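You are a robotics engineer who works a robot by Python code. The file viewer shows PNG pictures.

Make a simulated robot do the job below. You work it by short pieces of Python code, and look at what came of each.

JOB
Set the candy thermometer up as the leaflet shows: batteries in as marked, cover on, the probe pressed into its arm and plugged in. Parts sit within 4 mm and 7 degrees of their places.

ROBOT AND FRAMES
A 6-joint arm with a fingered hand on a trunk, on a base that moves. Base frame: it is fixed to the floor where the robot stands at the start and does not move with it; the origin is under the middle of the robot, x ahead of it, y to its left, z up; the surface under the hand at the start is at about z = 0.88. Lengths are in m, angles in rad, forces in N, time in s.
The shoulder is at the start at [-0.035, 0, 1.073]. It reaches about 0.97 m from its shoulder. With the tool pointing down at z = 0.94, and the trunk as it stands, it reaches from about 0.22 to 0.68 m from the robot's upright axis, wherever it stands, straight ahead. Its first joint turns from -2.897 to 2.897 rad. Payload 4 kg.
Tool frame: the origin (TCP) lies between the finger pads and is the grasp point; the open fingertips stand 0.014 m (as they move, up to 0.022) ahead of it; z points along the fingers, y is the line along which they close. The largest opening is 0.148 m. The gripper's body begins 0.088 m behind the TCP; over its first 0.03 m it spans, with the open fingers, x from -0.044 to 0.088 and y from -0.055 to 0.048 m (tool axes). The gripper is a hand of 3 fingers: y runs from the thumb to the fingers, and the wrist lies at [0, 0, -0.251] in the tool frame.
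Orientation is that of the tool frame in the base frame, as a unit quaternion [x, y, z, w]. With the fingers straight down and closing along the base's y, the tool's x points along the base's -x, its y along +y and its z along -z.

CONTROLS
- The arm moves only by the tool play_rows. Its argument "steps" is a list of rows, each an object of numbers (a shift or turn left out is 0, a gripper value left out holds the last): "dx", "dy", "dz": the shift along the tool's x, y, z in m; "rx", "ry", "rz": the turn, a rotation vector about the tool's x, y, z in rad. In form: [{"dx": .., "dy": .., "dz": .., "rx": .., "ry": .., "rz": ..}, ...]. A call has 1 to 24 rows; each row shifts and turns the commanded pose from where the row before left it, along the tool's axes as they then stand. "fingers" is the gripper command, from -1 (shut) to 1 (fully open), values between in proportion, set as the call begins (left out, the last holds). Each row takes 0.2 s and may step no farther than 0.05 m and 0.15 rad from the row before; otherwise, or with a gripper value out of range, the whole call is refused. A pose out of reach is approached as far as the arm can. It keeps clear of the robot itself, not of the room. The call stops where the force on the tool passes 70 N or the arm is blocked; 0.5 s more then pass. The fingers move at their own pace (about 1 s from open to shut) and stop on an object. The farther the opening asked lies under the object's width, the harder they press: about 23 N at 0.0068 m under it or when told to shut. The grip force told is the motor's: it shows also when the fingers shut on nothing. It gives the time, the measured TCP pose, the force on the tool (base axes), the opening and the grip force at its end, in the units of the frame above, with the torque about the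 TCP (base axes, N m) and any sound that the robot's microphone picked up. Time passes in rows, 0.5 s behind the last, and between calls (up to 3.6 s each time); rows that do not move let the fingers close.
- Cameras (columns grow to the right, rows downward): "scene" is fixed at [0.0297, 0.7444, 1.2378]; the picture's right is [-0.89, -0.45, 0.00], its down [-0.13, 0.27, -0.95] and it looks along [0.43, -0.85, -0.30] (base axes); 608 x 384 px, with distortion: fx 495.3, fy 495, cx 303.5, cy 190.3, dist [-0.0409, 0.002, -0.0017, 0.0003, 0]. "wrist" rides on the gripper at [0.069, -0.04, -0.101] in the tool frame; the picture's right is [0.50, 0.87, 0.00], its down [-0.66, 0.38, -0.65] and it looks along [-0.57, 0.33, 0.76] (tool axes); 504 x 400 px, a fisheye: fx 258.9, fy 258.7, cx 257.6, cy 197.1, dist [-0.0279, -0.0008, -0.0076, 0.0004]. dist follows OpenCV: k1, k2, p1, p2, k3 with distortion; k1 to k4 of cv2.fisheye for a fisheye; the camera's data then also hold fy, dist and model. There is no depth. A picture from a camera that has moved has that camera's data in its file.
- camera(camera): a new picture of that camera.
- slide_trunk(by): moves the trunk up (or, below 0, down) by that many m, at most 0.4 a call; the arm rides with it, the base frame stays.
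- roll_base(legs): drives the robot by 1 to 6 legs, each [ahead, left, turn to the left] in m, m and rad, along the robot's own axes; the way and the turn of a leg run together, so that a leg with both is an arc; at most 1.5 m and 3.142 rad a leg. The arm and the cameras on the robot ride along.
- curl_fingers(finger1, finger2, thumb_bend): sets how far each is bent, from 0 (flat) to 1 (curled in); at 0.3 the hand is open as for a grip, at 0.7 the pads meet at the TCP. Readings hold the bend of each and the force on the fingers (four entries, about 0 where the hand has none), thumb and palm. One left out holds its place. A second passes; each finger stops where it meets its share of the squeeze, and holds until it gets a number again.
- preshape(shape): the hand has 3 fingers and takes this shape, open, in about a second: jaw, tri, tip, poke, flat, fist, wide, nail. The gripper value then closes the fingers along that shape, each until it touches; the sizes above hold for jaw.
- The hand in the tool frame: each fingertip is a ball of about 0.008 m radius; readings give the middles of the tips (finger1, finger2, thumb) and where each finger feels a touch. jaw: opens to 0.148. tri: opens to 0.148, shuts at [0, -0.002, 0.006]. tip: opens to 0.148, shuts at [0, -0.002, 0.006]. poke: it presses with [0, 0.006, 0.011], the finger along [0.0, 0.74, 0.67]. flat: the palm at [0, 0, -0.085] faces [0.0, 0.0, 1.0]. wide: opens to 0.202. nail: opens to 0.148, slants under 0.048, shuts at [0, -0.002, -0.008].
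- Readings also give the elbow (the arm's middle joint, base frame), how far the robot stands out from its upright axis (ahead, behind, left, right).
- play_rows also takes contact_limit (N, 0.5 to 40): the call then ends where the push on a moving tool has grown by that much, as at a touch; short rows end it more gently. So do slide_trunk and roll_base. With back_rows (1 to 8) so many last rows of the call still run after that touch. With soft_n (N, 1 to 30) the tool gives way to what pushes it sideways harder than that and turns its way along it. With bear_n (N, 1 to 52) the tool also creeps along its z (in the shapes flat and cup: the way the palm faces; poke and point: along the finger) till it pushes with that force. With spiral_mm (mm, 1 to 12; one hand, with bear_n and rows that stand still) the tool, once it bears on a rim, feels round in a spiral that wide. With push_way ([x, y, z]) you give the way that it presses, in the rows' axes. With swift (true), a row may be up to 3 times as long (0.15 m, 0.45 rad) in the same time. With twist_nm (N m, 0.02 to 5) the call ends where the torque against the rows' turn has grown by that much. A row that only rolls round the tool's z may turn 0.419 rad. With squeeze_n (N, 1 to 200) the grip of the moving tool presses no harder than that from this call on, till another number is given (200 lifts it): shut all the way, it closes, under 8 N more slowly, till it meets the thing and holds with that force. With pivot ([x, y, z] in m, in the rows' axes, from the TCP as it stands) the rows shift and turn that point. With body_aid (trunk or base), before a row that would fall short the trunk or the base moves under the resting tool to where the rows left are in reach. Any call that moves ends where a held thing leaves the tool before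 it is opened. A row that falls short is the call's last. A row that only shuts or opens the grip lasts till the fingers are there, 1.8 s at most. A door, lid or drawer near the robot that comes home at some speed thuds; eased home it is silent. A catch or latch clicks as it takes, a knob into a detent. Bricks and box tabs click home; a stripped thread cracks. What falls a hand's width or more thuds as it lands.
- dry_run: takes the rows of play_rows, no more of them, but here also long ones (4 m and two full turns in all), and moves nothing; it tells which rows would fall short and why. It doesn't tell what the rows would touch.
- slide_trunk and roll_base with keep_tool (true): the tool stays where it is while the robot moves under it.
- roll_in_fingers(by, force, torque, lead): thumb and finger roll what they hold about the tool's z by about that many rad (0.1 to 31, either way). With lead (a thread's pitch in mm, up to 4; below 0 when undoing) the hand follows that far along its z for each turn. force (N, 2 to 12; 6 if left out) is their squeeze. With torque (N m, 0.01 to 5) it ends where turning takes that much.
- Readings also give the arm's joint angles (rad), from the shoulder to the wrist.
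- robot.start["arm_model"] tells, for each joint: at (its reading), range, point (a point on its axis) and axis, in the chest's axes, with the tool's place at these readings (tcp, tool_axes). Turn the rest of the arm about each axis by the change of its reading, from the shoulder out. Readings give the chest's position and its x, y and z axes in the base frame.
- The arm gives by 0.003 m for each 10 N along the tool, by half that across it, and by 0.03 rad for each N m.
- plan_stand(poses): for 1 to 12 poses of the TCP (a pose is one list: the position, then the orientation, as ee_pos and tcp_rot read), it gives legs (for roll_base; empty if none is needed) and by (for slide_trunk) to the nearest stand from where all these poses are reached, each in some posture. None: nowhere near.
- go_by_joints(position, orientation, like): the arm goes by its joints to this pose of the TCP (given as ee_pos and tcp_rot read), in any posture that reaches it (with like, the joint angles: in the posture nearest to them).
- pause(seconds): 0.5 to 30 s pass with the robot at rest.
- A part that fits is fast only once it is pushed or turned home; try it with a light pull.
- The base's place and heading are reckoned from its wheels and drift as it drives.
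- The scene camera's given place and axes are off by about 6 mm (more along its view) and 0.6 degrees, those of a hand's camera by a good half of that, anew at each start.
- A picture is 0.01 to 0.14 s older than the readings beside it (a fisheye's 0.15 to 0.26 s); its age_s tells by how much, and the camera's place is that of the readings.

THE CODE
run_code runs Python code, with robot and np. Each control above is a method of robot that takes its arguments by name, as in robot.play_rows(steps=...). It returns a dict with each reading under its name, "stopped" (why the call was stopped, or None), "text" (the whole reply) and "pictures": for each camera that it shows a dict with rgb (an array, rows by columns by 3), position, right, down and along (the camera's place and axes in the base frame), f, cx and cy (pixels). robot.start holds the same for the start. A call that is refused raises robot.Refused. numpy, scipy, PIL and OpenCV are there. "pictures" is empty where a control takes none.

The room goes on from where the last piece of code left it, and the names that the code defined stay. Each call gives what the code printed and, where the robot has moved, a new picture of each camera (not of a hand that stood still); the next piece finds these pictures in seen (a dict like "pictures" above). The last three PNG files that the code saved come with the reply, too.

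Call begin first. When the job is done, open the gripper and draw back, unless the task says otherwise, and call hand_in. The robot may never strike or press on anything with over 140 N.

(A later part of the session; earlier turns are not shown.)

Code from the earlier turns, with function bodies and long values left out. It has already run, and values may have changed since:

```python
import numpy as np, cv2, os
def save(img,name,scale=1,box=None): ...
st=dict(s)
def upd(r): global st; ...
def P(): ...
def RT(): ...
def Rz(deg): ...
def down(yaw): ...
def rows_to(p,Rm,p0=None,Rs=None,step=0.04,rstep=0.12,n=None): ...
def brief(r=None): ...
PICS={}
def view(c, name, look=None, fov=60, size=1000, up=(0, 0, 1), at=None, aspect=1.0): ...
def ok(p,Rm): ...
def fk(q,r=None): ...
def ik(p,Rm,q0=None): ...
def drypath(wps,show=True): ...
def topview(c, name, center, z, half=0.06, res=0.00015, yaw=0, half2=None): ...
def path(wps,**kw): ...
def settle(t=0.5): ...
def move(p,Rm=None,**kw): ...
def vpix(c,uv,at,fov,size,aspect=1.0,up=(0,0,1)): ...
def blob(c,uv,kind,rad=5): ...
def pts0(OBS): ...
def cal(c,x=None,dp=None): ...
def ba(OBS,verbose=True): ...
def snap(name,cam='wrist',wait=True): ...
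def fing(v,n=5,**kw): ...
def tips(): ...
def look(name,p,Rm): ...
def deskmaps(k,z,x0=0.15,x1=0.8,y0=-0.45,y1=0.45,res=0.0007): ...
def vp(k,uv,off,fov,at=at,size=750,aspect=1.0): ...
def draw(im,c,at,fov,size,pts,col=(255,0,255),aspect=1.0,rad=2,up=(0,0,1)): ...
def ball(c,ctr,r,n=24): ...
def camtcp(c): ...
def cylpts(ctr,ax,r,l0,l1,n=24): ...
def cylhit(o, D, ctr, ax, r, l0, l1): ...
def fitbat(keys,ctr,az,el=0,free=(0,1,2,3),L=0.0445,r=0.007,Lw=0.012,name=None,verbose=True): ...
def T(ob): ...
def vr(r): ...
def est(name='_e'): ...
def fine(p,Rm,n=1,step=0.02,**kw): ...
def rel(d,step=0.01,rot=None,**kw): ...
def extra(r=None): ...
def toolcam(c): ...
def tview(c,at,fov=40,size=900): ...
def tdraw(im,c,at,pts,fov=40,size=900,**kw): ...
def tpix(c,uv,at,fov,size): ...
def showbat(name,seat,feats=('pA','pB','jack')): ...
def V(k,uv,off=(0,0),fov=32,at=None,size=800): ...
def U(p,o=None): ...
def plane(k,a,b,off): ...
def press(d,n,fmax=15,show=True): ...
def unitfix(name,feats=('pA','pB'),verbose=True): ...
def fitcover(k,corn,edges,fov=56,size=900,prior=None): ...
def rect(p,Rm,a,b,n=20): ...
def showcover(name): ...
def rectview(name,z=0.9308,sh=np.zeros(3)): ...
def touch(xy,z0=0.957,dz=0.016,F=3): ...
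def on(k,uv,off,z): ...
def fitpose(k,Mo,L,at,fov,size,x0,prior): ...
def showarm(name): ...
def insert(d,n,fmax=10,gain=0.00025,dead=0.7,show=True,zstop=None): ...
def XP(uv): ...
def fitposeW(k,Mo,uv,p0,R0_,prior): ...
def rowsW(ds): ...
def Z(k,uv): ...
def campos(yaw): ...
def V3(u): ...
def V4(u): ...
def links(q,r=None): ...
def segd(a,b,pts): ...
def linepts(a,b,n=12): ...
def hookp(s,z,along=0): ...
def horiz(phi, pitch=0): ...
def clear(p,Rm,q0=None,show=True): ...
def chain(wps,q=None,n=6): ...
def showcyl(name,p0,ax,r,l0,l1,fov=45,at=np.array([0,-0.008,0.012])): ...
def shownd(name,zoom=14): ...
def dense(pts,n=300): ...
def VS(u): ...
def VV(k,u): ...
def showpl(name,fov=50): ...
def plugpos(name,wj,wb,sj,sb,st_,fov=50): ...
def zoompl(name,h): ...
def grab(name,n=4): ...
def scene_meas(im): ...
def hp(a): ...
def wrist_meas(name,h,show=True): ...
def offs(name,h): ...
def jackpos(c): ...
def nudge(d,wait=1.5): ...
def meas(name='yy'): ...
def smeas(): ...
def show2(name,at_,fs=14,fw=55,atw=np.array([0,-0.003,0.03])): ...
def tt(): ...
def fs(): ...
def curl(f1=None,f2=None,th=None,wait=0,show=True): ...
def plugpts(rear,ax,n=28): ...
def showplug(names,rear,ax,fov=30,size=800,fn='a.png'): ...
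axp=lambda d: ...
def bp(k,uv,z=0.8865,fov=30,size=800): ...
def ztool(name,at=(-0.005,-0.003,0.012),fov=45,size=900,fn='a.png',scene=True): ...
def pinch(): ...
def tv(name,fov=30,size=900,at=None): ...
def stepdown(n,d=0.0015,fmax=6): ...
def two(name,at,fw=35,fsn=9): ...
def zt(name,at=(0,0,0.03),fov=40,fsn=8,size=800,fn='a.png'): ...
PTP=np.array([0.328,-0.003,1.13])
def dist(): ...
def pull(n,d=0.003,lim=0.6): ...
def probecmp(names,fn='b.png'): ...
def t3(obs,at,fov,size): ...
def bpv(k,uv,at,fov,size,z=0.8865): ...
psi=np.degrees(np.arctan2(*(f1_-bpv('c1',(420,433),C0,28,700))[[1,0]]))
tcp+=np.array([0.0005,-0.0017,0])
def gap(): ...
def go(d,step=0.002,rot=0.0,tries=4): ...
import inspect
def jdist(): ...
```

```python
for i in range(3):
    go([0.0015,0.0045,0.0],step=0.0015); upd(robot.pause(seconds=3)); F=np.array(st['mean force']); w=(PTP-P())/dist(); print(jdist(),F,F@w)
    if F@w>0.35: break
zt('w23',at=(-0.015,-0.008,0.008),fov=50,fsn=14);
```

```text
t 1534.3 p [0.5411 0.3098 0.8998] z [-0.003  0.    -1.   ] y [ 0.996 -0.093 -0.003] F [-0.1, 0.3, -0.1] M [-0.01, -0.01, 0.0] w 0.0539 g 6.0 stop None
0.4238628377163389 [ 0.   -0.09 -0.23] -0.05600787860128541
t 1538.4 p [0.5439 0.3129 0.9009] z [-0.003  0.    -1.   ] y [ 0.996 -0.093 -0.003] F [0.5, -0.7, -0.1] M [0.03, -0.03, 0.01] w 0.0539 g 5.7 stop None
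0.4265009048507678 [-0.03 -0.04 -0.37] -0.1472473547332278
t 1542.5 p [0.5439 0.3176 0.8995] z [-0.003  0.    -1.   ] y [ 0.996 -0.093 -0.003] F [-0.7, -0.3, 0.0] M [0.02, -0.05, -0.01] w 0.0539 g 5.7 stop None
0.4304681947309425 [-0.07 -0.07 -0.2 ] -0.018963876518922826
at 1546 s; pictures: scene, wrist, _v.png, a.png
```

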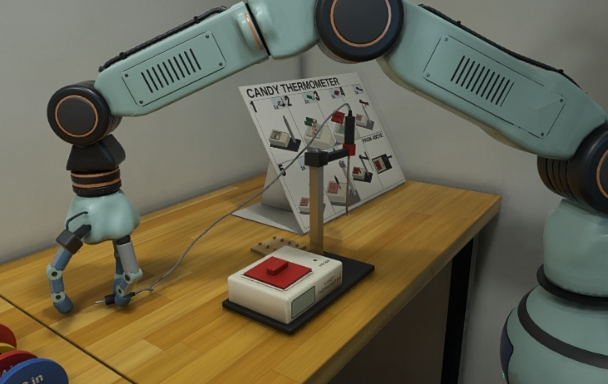

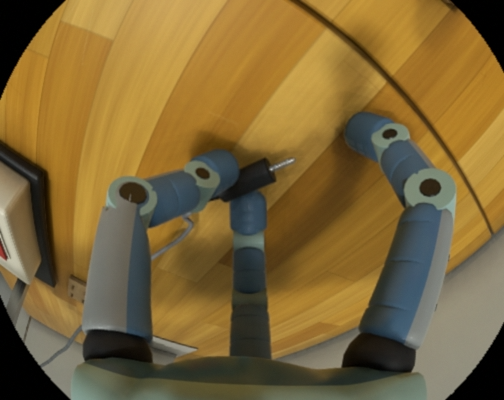

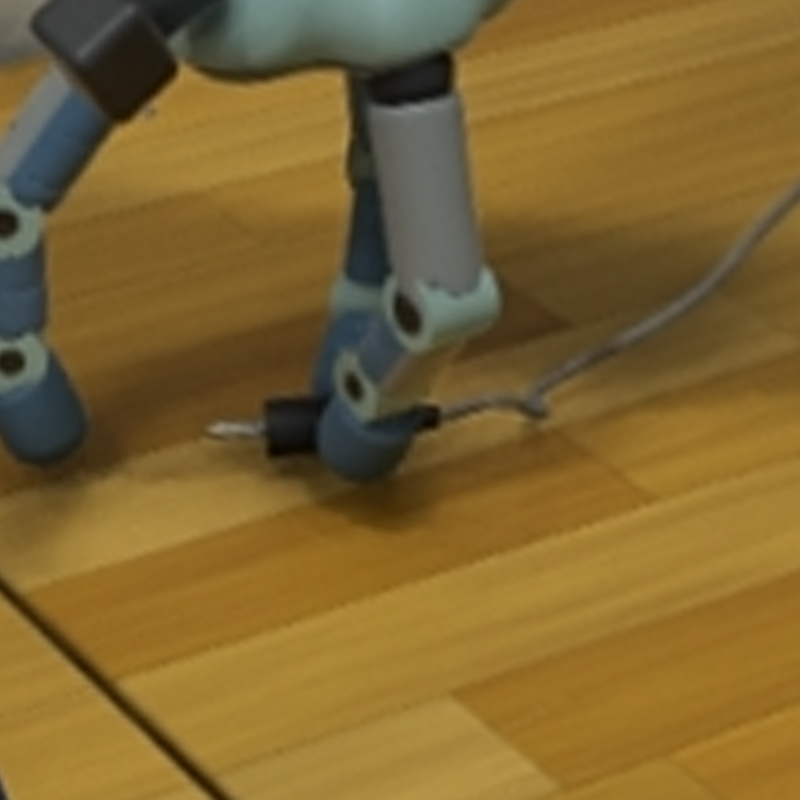

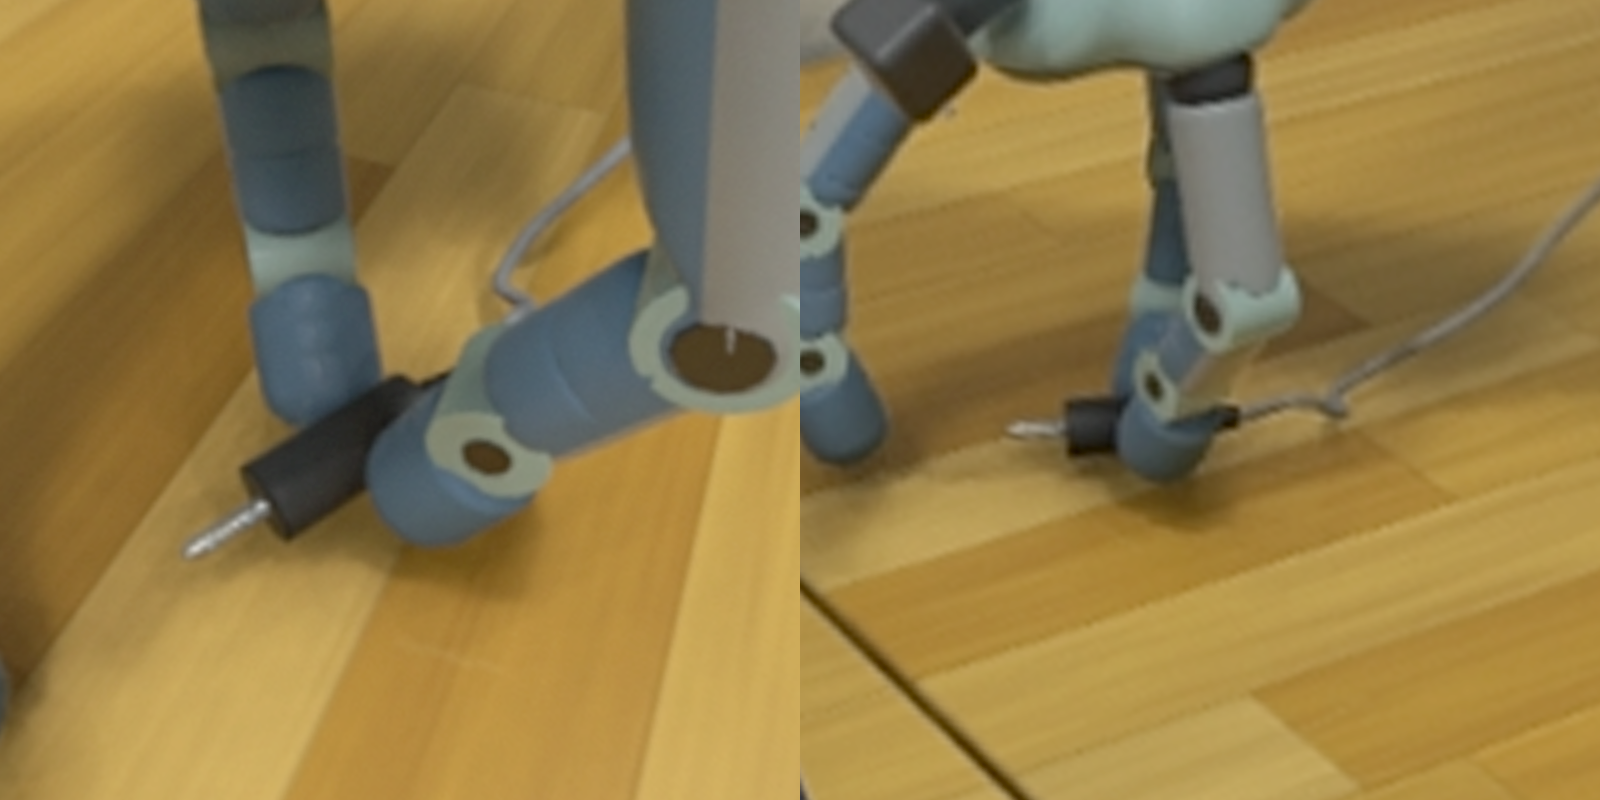

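```python
for i in range(3):
    go([0.0005,0.0055,0.0],step=0.0015); upd(robot.pause(seconds=3)); F=np.array(st['mean force']); w=(PTP-P())/dist(); h=w.copy(); h[2]=0; h/=np.linalg.norm(h); print(jdist(),F,F@h)
    if F@h>0.22: break
zt('w24',at=(-0.015,-0.008,0.008),fov=50,fsn=14);
```

```text
t 1547.1 p [0.5451 0.3231 0.902 ] z [-0.003  0.    -1.   ] y [ 0.996 -0.093 -0.003] F [-0.2, -0.7, -0.1] M [0.0, 0.02, 0.02] w 0.0539 g 6.1 stop None
0.433655030361983 [-0.1  -0.07 -0.08] 0.11368524216556922
t 1551.4 p [0.546  0.3287 0.9022] z [-0.003  0.    -1.   ] y [ 0.996 -0.093 -0.003] F [-0.8, -0.4, 0.2] M [-0.01, -0.03, 0.01] w 0.0539 g 5.9 stop None
0.43779047443447194 [-0.21 -0.02 -0.07] 0.13205037245605197
t 1555.4 p [0.5467 0.3338 0.9012] z [-0.003  0.    -1.   ] y [ 0.996 -0.093 -0.003] F [-1.1, 0.9, 0.0] M [0.02, -0.04, 0.0] w 0.0539 g 5.7 stop None
0.4423080358137774 [-0.16 -0.11  0.03] 0.17940833974229695
at 1559 s; pictures: scene, wrist, _v.png, a.png
```

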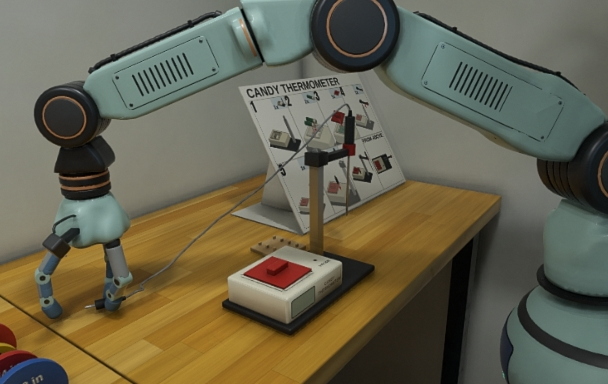

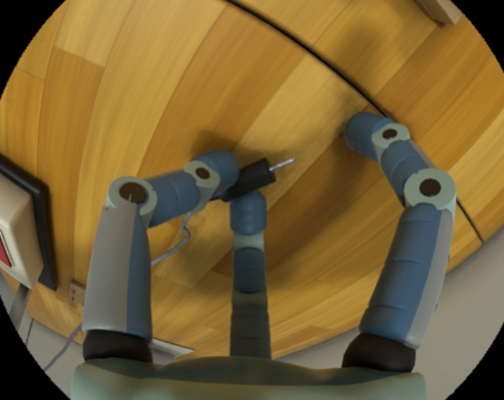

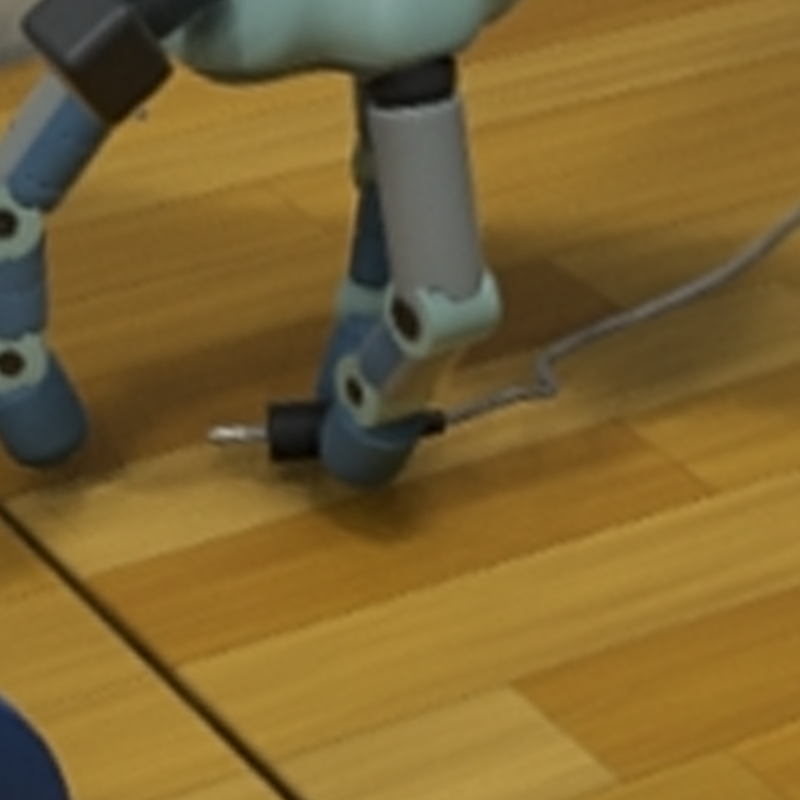

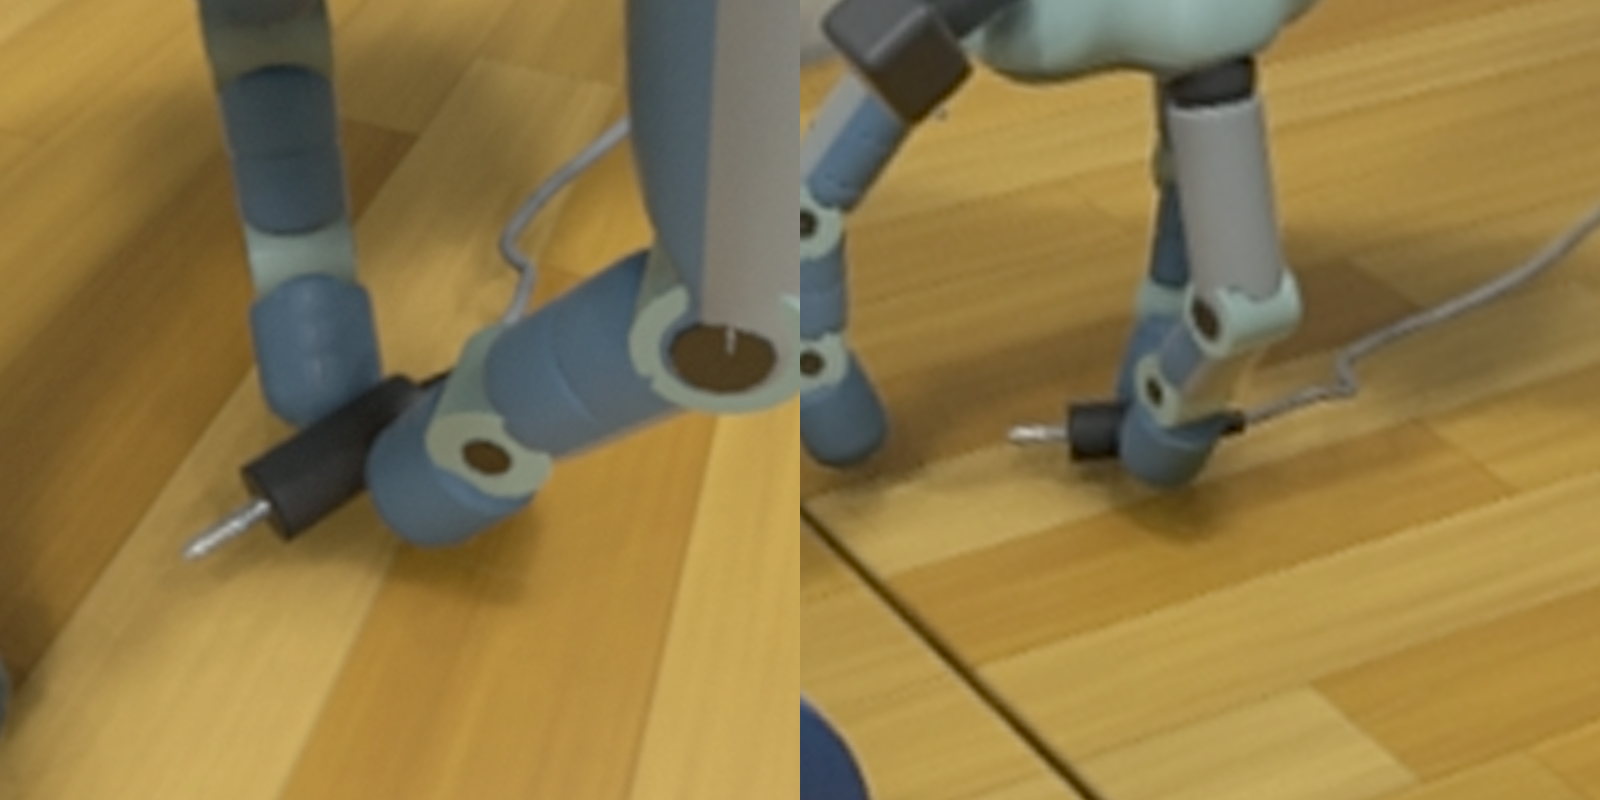

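```python
a_=RT()@np.array([0.866,0.5,0]); a_[2]=0; a_/=np.linalg.norm(a_); print(np.degrees(np.arctan2(a_[1],a_[0])))
go(-a_*0.004+np.array([0,0,-0.003]),step=0.001)
for i in range(6):
    rel([0,0,-0.0008],step=0.0008); settle(0.5); print(st['mean force'],st['finger forces'])
    if st['mean force'][2]>0.7: break
curl(f1=0.33,wait=0.5)
upd(robot.play_rows(steps=[{}],squeeze_n=6))
curl(f2=0.62,th=0.62,wait=3)
zt('w25',at=(-0.010,-0.006,0.008),fov=45,fsn=12);
```

```text
54.647009539298736
t 1560.1 p [0.5451 0.3311 0.898 ] z [-0.003  0.    -1.   ] y [ 0.996 -0.093 -0.003] F [0.5, -0.9, 0.5] M [-0.01, 0.0, 0.0] w 0.0539 g 6.5 stop None
t 1560.6 p [0.5451 0.3311 0.898 ] z [-0.003  0.    -1.   ] y [ 0.996 -0.093 -0.003] F [0.4, 0.5, -0.6] M [0.01, 0.02, 0.01] w 0.0539 g 5.9 stop None
[-0.39, -0.05, 0.21] [0.0, 6.2, 0.1, 0.0, 6.0, 0.0]
t 1561.6 p [0.5453 0.3316 0.898 ] z [-0.003  0.    -1.   ] y [ 0.996 -0.093 -0.003] F [0.6, -1.1, 0.0] M [-0.02, -0.01, 0.03] w 0.0539 g 6.0 stop None
[-0.31, 0.18, -0.4] [0.0, 6.3, 0.1, 0.0, 5.9, 0.0]
t 1562.8 p [0.5438 0.331  0.8964] z [-0.003  0.    -1.   ] y [ 0.996 -0.093 -0.003] F [0.7, -0.4, 1.8] M [-0.03, 0.03, 0.0] w 0.0539 g 7.5 stop None
[0.55, -0.12, 2.13] [0.0, 8.9, 0.0, 0.1, 6.2, 0.0]
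bend [0.33, 0.67, 0.66] ff [0.0, 4.4, 0.0, 0.0, 4.8, 0.1] tips [[66.2, 37.8, 6.1], [-11.3, 6.5, 6.2], [0.1, -15.4, 5.9]] rho [76.2 13.  15.4]
bend [0.33, 0.63, 0.62] ff [0.0, 0.1, 0.1, 0.0, 0.1, 0.0] tips [[66.2, 37.8, 6.1], [-18.0, 13.0, 6.0], [0.3, -23.3, 6.4]] rho [76.2 22.2 23.3]
at 1571 s; pictures: scene, wrist, _v.png, a.png
```

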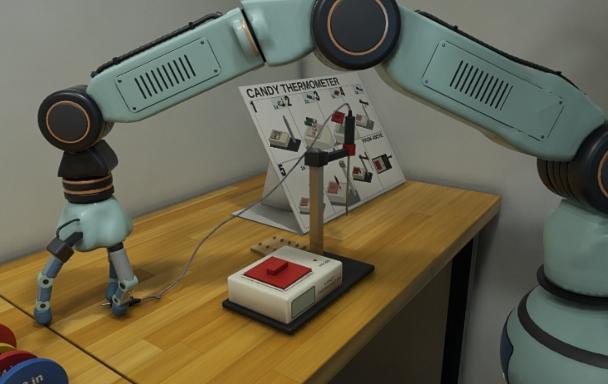

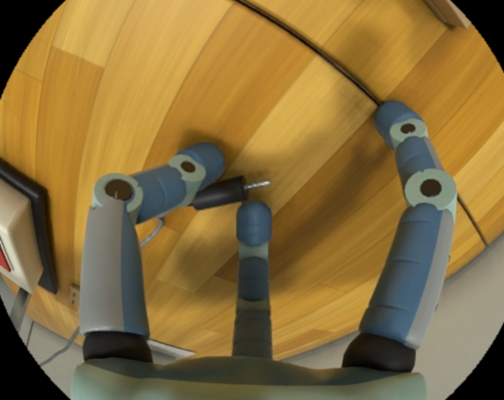

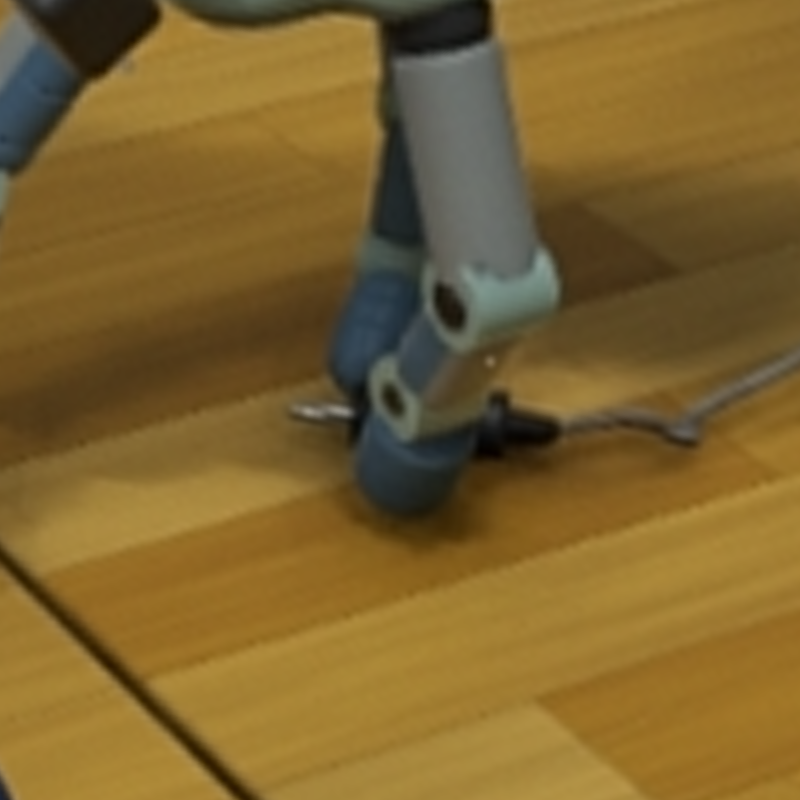

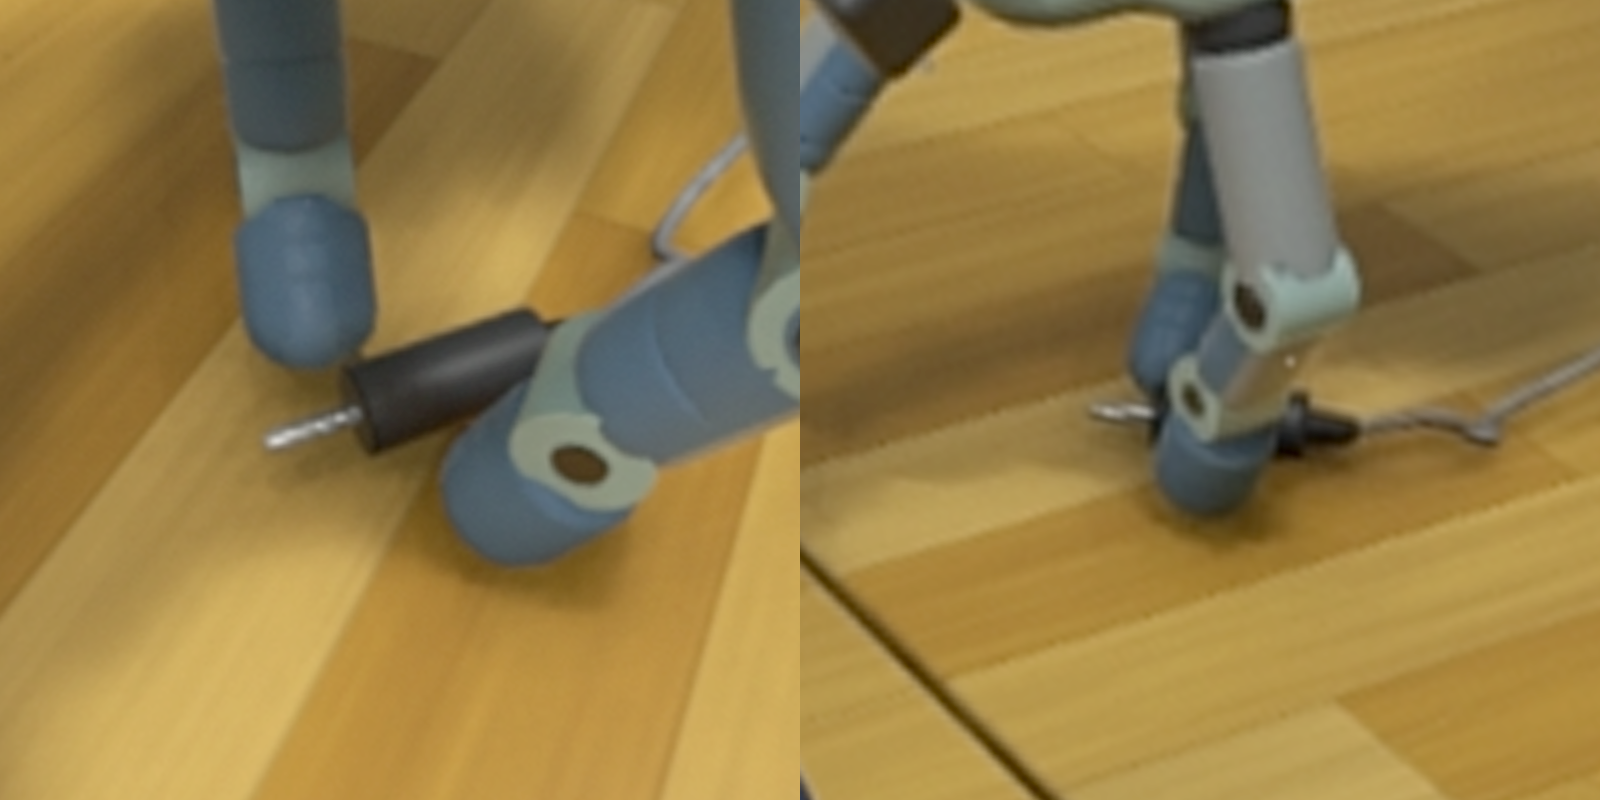

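```python
upd(robot.play_rows(steps=[{}],squeeze_n=200))
rel([0,0,0.022],step=0.003)
curl(f2=0.45,th=0.45,wait=0.5)
C0=P()-a_*0.045; C0[2]=0.887
move(C0+[0,0,0.038],down(-150),step=0.01); snap('c4')
move(C0+[0,0,0.038],down(-100),step=0.01); snap('c5')
ims=[np.array(view(cal(PICS[k]),'_v.png',at=C0,fov=34,size=900)) for k in ['c4','c5']]
save((255*(np.hstack(ims)/255.)**0.75).astype(np.uint8),'c.png')
```

```text
t 1573.0 p [0.5431 0.3317 0.9168] z [-0.001  0.001 -1.   ] y [ 0.996 -0.093 -0.001] F [-0.7, -0.2, -0.5] M [0.01, 0.03, 0.03] w 0.0752 g 0.1 stop None
bend [0.33, 0.45, 0.44] ff [0.0, 0.1, 0.0, 0.0, 0.0, 0.1] tips [[66.2, 37.8, 6.1], [-47.7, 27.0, 6.2], [-0.6, -52.8, 5.6]] rho [76.2 54.8 52.8]
t 1576.8 p [0.5181 0.2947 0.926 ] z [ 0.003  0.005 -1.   ] y [ 0.495 -0.869 -0.003] F [-0.3, 1.0, -0.7] M [-0.01, -0.01, -0.01] w 0.0985 g 0.0 stop None
t 1579.7 p [0.518  0.2953 0.9243] z [ 0.004 -0.002 -1.   ] y [ 0.986 -0.168  0.004] F [0.8, 0.3, -0.3] M [0.01, -0.04, -0.01] w 0.0985 g 0.0 stop None
at 1581 s; pictures: scene, wrist, _v.png, c.png
```

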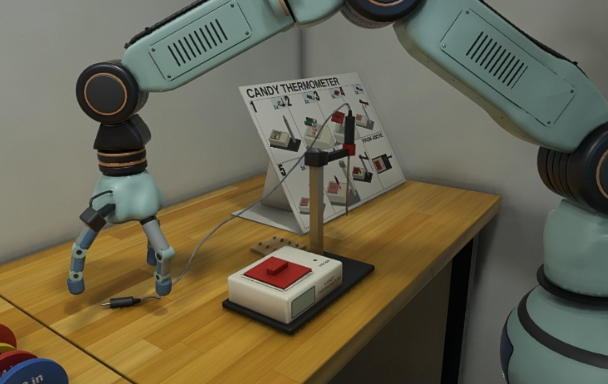

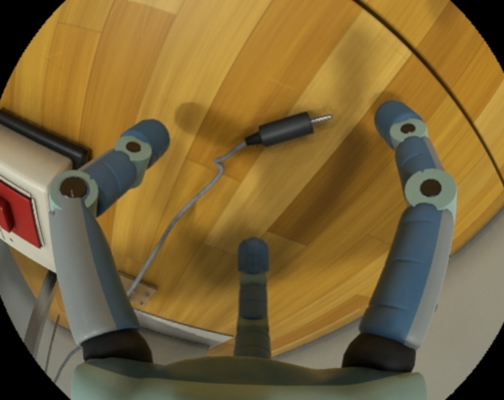

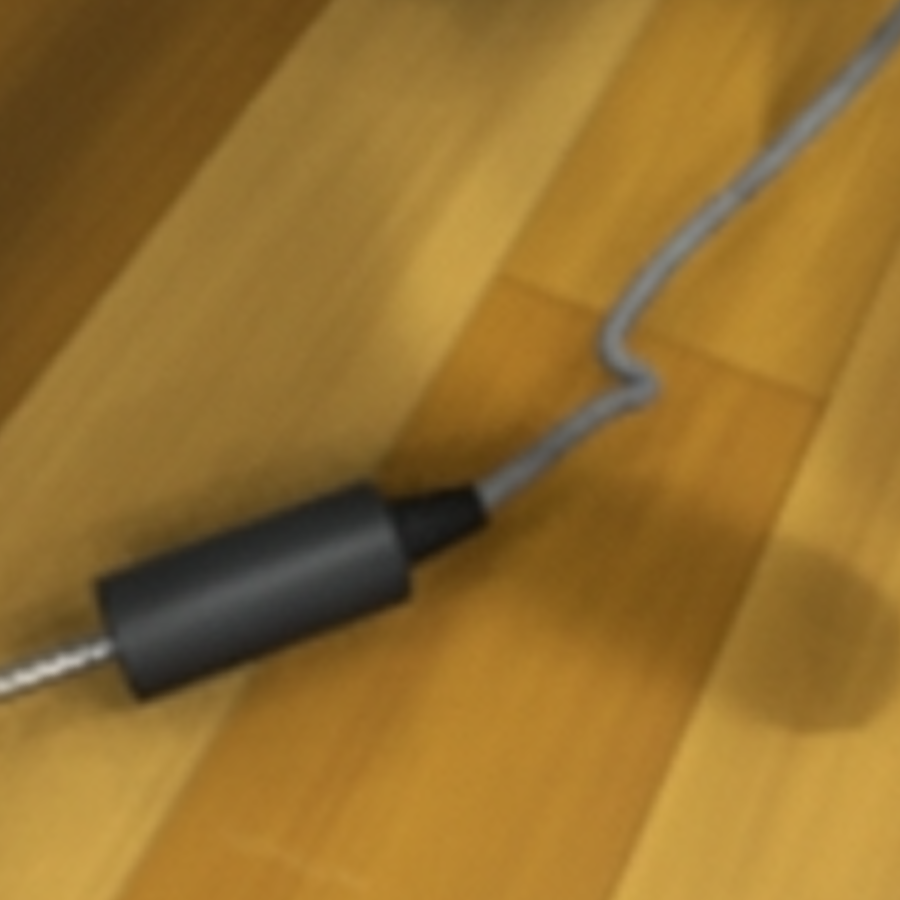

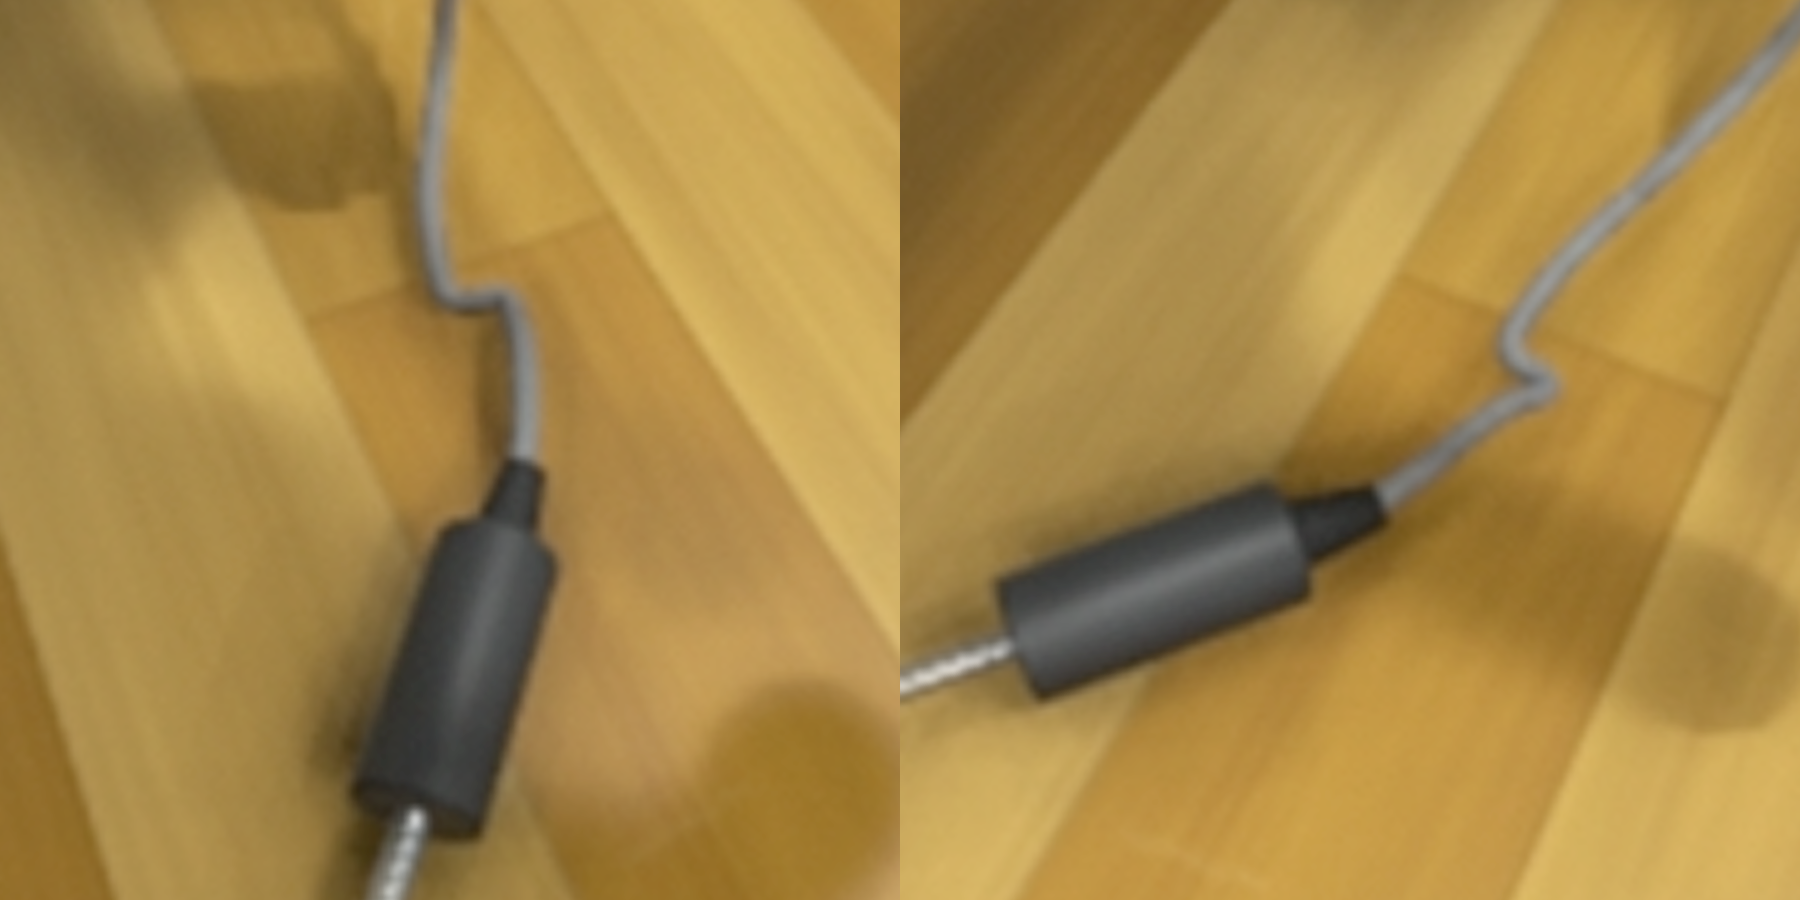

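```python
res={}
for nm,o in [('joint',[(526,465),(483,502)]),('mid',[(526,380),(570,435)]),('kink',[(512,298),(652,388)]),('kink2',[(445,297),(610,345)]),('front',[(416,812),(112,647)])]:
    res[nm]=t3(list(zip(['c4','c5'],o)),C0,34,900); print(nm,res[nm])
print(bpv('c5',(483,502),C0,34,900),bpv('c5',(112,647),C0,34,900),bpv('c5',(570,435),C0,34,900))
```

```text
joint (array([0.5117, 0.3014, 0.8887]), [array([0.2, 0.6]), array([ 0.3, -0.6])])
mid (array([0.5052, 0.2915, 0.8886]), [array([0.5, 1.6]), array([ 0.8, -1.6])])
kink (array([0.4983, 0.2791, 0.884 ]), [array([0.2, 0.6]), array([ 0.3, -0.6])])
kink2 (array([0.5044, 0.2738, 0.8826]), [array([0.2, 0.6]), array([ 0.3, -0.6])])
front (array([0.5421, 0.3277, 0.8887]), [array([0. , 0.1]), array([ 0. , -0.1])])
[0.512  0.2998 0.8865] [0.5429 0.3269 0.8865] [0.5053 0.289  0.8865]
at 1581 s; pictures: none, as the robot has not moved
```

```python
JN=np.array([0.512,0.300,0.887]); yw=55-150
tcp=JN-axp(58)*0.0065+axp(55)*0.0048
curl(f2=0.63,th=0.63,wait=0.5)
tcp[2]=0.905; fine(tcp,down(yw),n=2,step=0.005)
tcp[2]=0.8965; fine(tcp,down(yw),n=2,step=0.002); fs()
snap('w26')
AT2=np.array([0.0,0.0,0.008])
im=tv('w26',fov=28,at=AT2)
aT=np.array([0.866,0.5,0]); 
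tdraw(im,PICS['w26'],AT2,np.array([aT*s+[0,0,0.009] for s in [-0.0148,-0.0048,0.0017,0.0117]]),fov=28,size=900,rad=3)
save((255*(im/255.)**0.75).astype(np.uint8),'a.png')
```

```text
bend [0.33, 0.63, 0.63] ff [0.0, 0.1, 0.0, 0.0, 0.0, 0.0] tips [[66.2, 37.8, 6.1], [-18.4, 10.7, 6.7], [0.4, -20.8, 5.9]] rho [76.2 21.3 20.8]
est [0.5113 0.298  0.9047] err [-0.     -0.0004 -0.0003] rot err deg [ 0.09 -0.01  0.2 ] F [-0.4, 0.3, 0.1]
est [0.5109 0.2986 0.8965] err [-0.0004  0.0001 -0.    ] rot err deg [-0.16  0.44 -0.36] F [0.0, 0.2, 0.2]
bend [0.33, 0.63, 0.63] ff [0.0, 0.0, 0.0, 0.0, 0.0, 0.1] tips [[66.2, 37.8, 6.1], [-18.4, 10.7, 6.7], [0.4, -20.8, 5.9]] rho [76.2 21.3 20.8]
at 1589 s; pictures: scene, wrist, a.png
```

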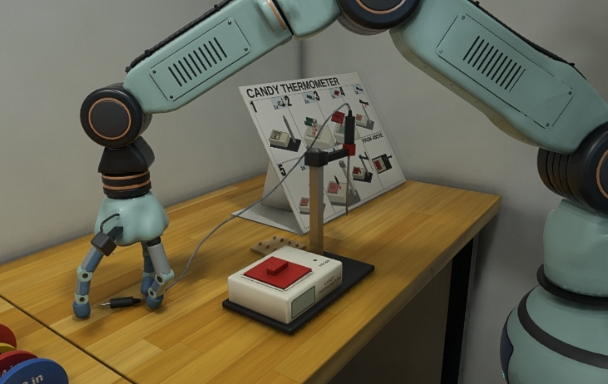

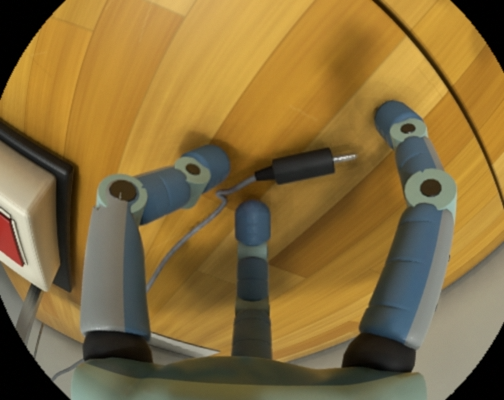

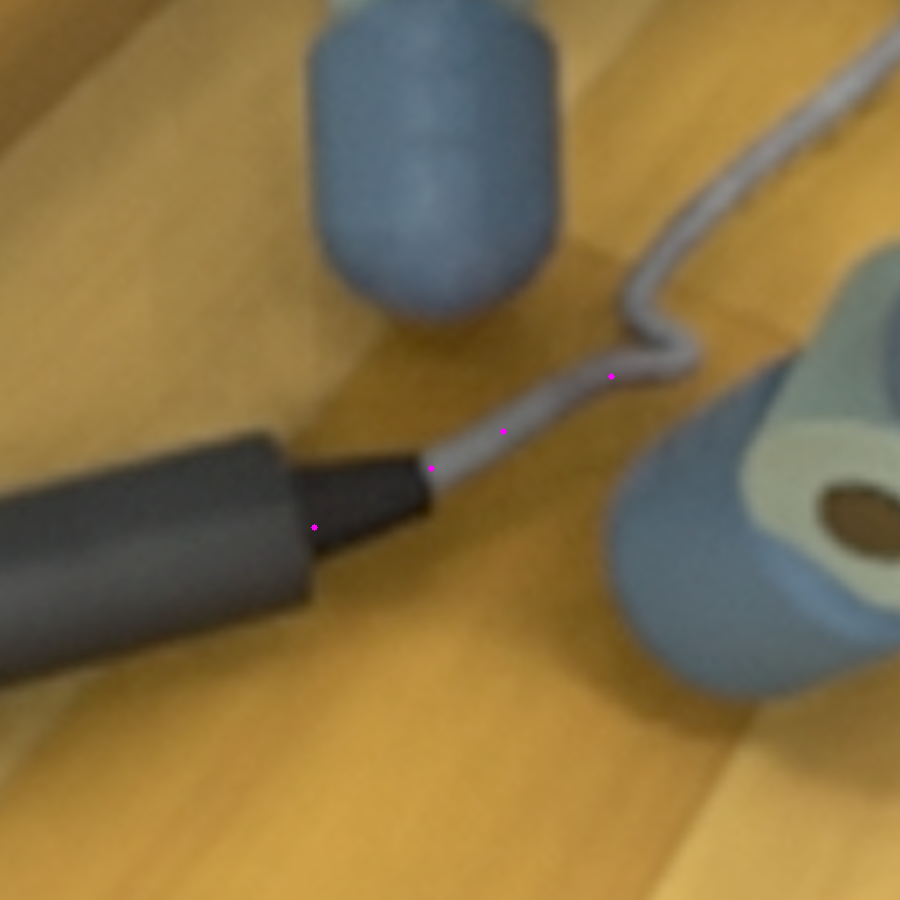

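```python
for i in range(4):
    rel([0,0,-0.0007],step=0.0007); settle(0.5); ff=st['finger forces']; print(ff,st['mean force'])
    if max(ff[0],ff[1],ff[4])>0.4: break
for b in [0.66,0.68,0.695,0.705]:
    curl(f2=b,th=b,wait=0.5); print(st['mean force'],P()[2],gap())
zt('w27',at=(0.004,0.002,0.008),fov=36,fsn=9);
```

```text
t 1589.4 p [0.5109 0.2979 0.8965] z [-0.007 -0.004 -1.   ] y [ 0.996 -0.093 -0.007] F [0.0, -0.5, 0.5] M [0.0, -0.03, 0.0] w 0.0738 g 0.1 stop None
[0.0, 0.0, 0.0, 0.1, 0.0, 0.0] [0.42, 0.0, 0.06]
t 1590.7 p [0.5117 0.2976 0.8941] z [-0.007 -0.004 -1.   ] y [ 0.996 -0.093 -0.007] F [0.1, -0.5, -0.3] M [0.0, -0.03, -0.01] w 0.0738 g 0.0 stop None
[0.0, 0.2, 0.1, 0.1, 0.0, 0.0] [-0.15, 0.14, 0.16]
t 1591.8 p [0.5112 0.2973 0.894 ] z [-0.007 -0.004 -1.   ] y [ 0.996 -0.093 -0.007] F [-1.0, -1.0, 1.2] M [-0.02, 0.0, -0.01] w 0.0738 g 0.9 stop None
[0.0, 2.8, 0.0, 0.0, 0.0, 0.0] [0.17, -0.62, 2.41]
bend [0.33, 0.66, 0.66] ff [0.1, 0.1, 0.0, 0.1, 2.4, 0.0] tips [[66.2, 37.8, 6.1], [-14.8, 8.7, 6.2], [-0.1, -15.4, 5.8]] rho [76.2 17.2 15.4]
[0.4, -0.43, 2.31] 0.8936 28.232251061507654
bend [0.33, 0.68, 0.68] ff [0.0, 0.5, 0.0, 0.0, 1.7, 0.1] tips [[66.2, 37.8, 6.1], [-10.7, 5.1, 5.7], [0.0, -12.1, 6.1]] rho [76.2 11.9 12.1]
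[0.53, 0.15, 2.29] 0.8935 20.260552805883652
bend [0.33, 0.71, 0.68] ff [0.1, 3.5, 0.0, 0.0, 0.0, 0.1] tips [[66.2, 37.8, 6.1], [-4.0, 4.3, 6.1], [-0.3, -11.1, 6.2]] rho [76.2  5.9 11.1]
[-0.06, -1.49, 3.28] 0.8938 15.838560540655203
bend [0.33, 0.7, 0.7] ff [0.0, 0.0, 0.0, 0.1, 2.0, 0.0] tips [[66.2, 37.8, 6.1], [-5.7, 4.2, 4.7], [0.1, -8.1, 5.5]] rho [76.2  7.1  8.1]
[0.15, -0.61, 1.89] 0.8933 13.62240801033356
at 1600 s; pictures: scene, wrist, _v.png, a.png
```

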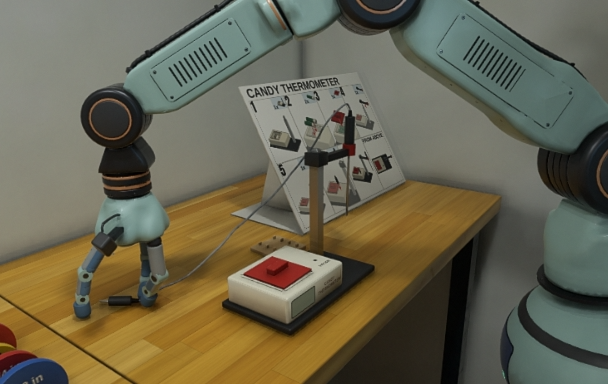

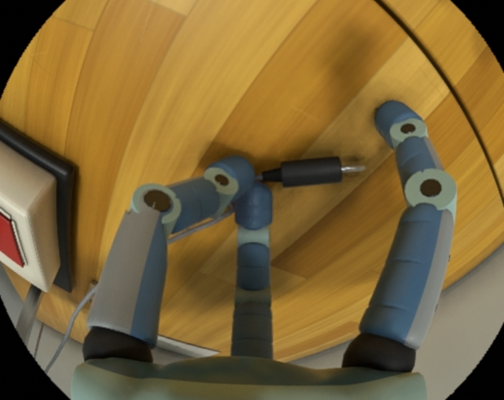

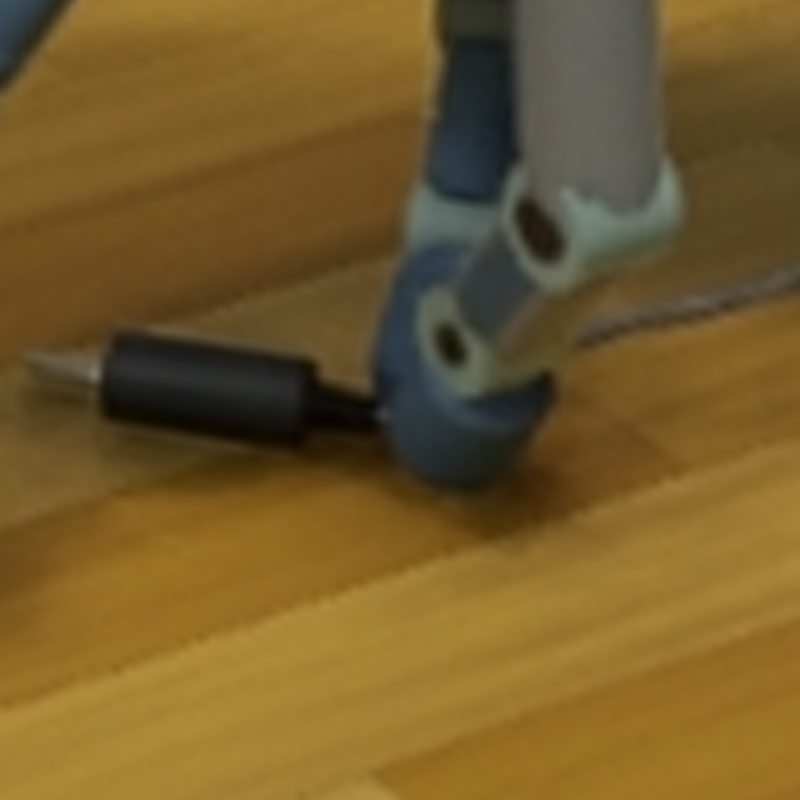

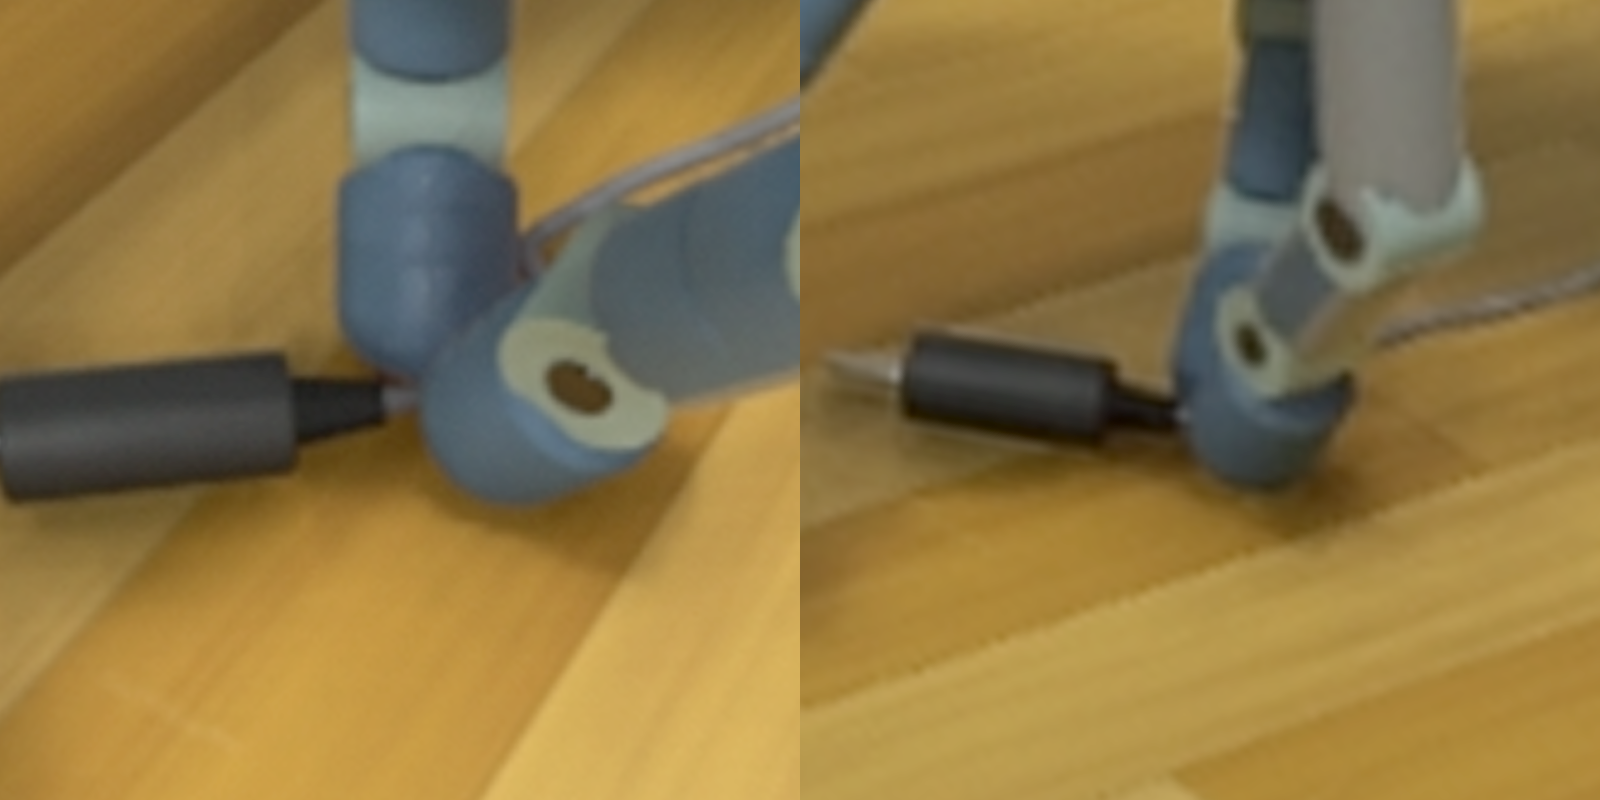

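```python
go(-axp(55)*0.003+np.array([0,0,0.008]),step=0.001); settle(0.5); fs()
a=zt('w28',at=(0.008,0.004,0.010),fov=36,fsn=9);
```

```text
stop: stopped in row 8: the held thing left the tool; the commanded pose is now the measured one [0.1, 0.1, 0.0, 0.0, 0.0, 0.0]
t 1603.1 p [0.5081 0.2963 0.9007] z [-0.006 -0.003 -1.   ] y [ 0.996 -0.092 -0.006] F [-0.2, 0.7, -0.6] M [-0.04, 0.0, -0.02] w 0.0659 g 0.1 stop None
bend [0.33, 0.7, 0.69] ff [0.1, 0.0, 0.1, 0.0, 0.0, 0.0] tips [[66.2, 37.8, 6.1], [-7.1, 4.2, 5.9], [0.1, -8.1, 5.5]] rho [76.2  8.2  8.1]
at 1604 s; pictures: scene, wrist, _v.png, a.png
```

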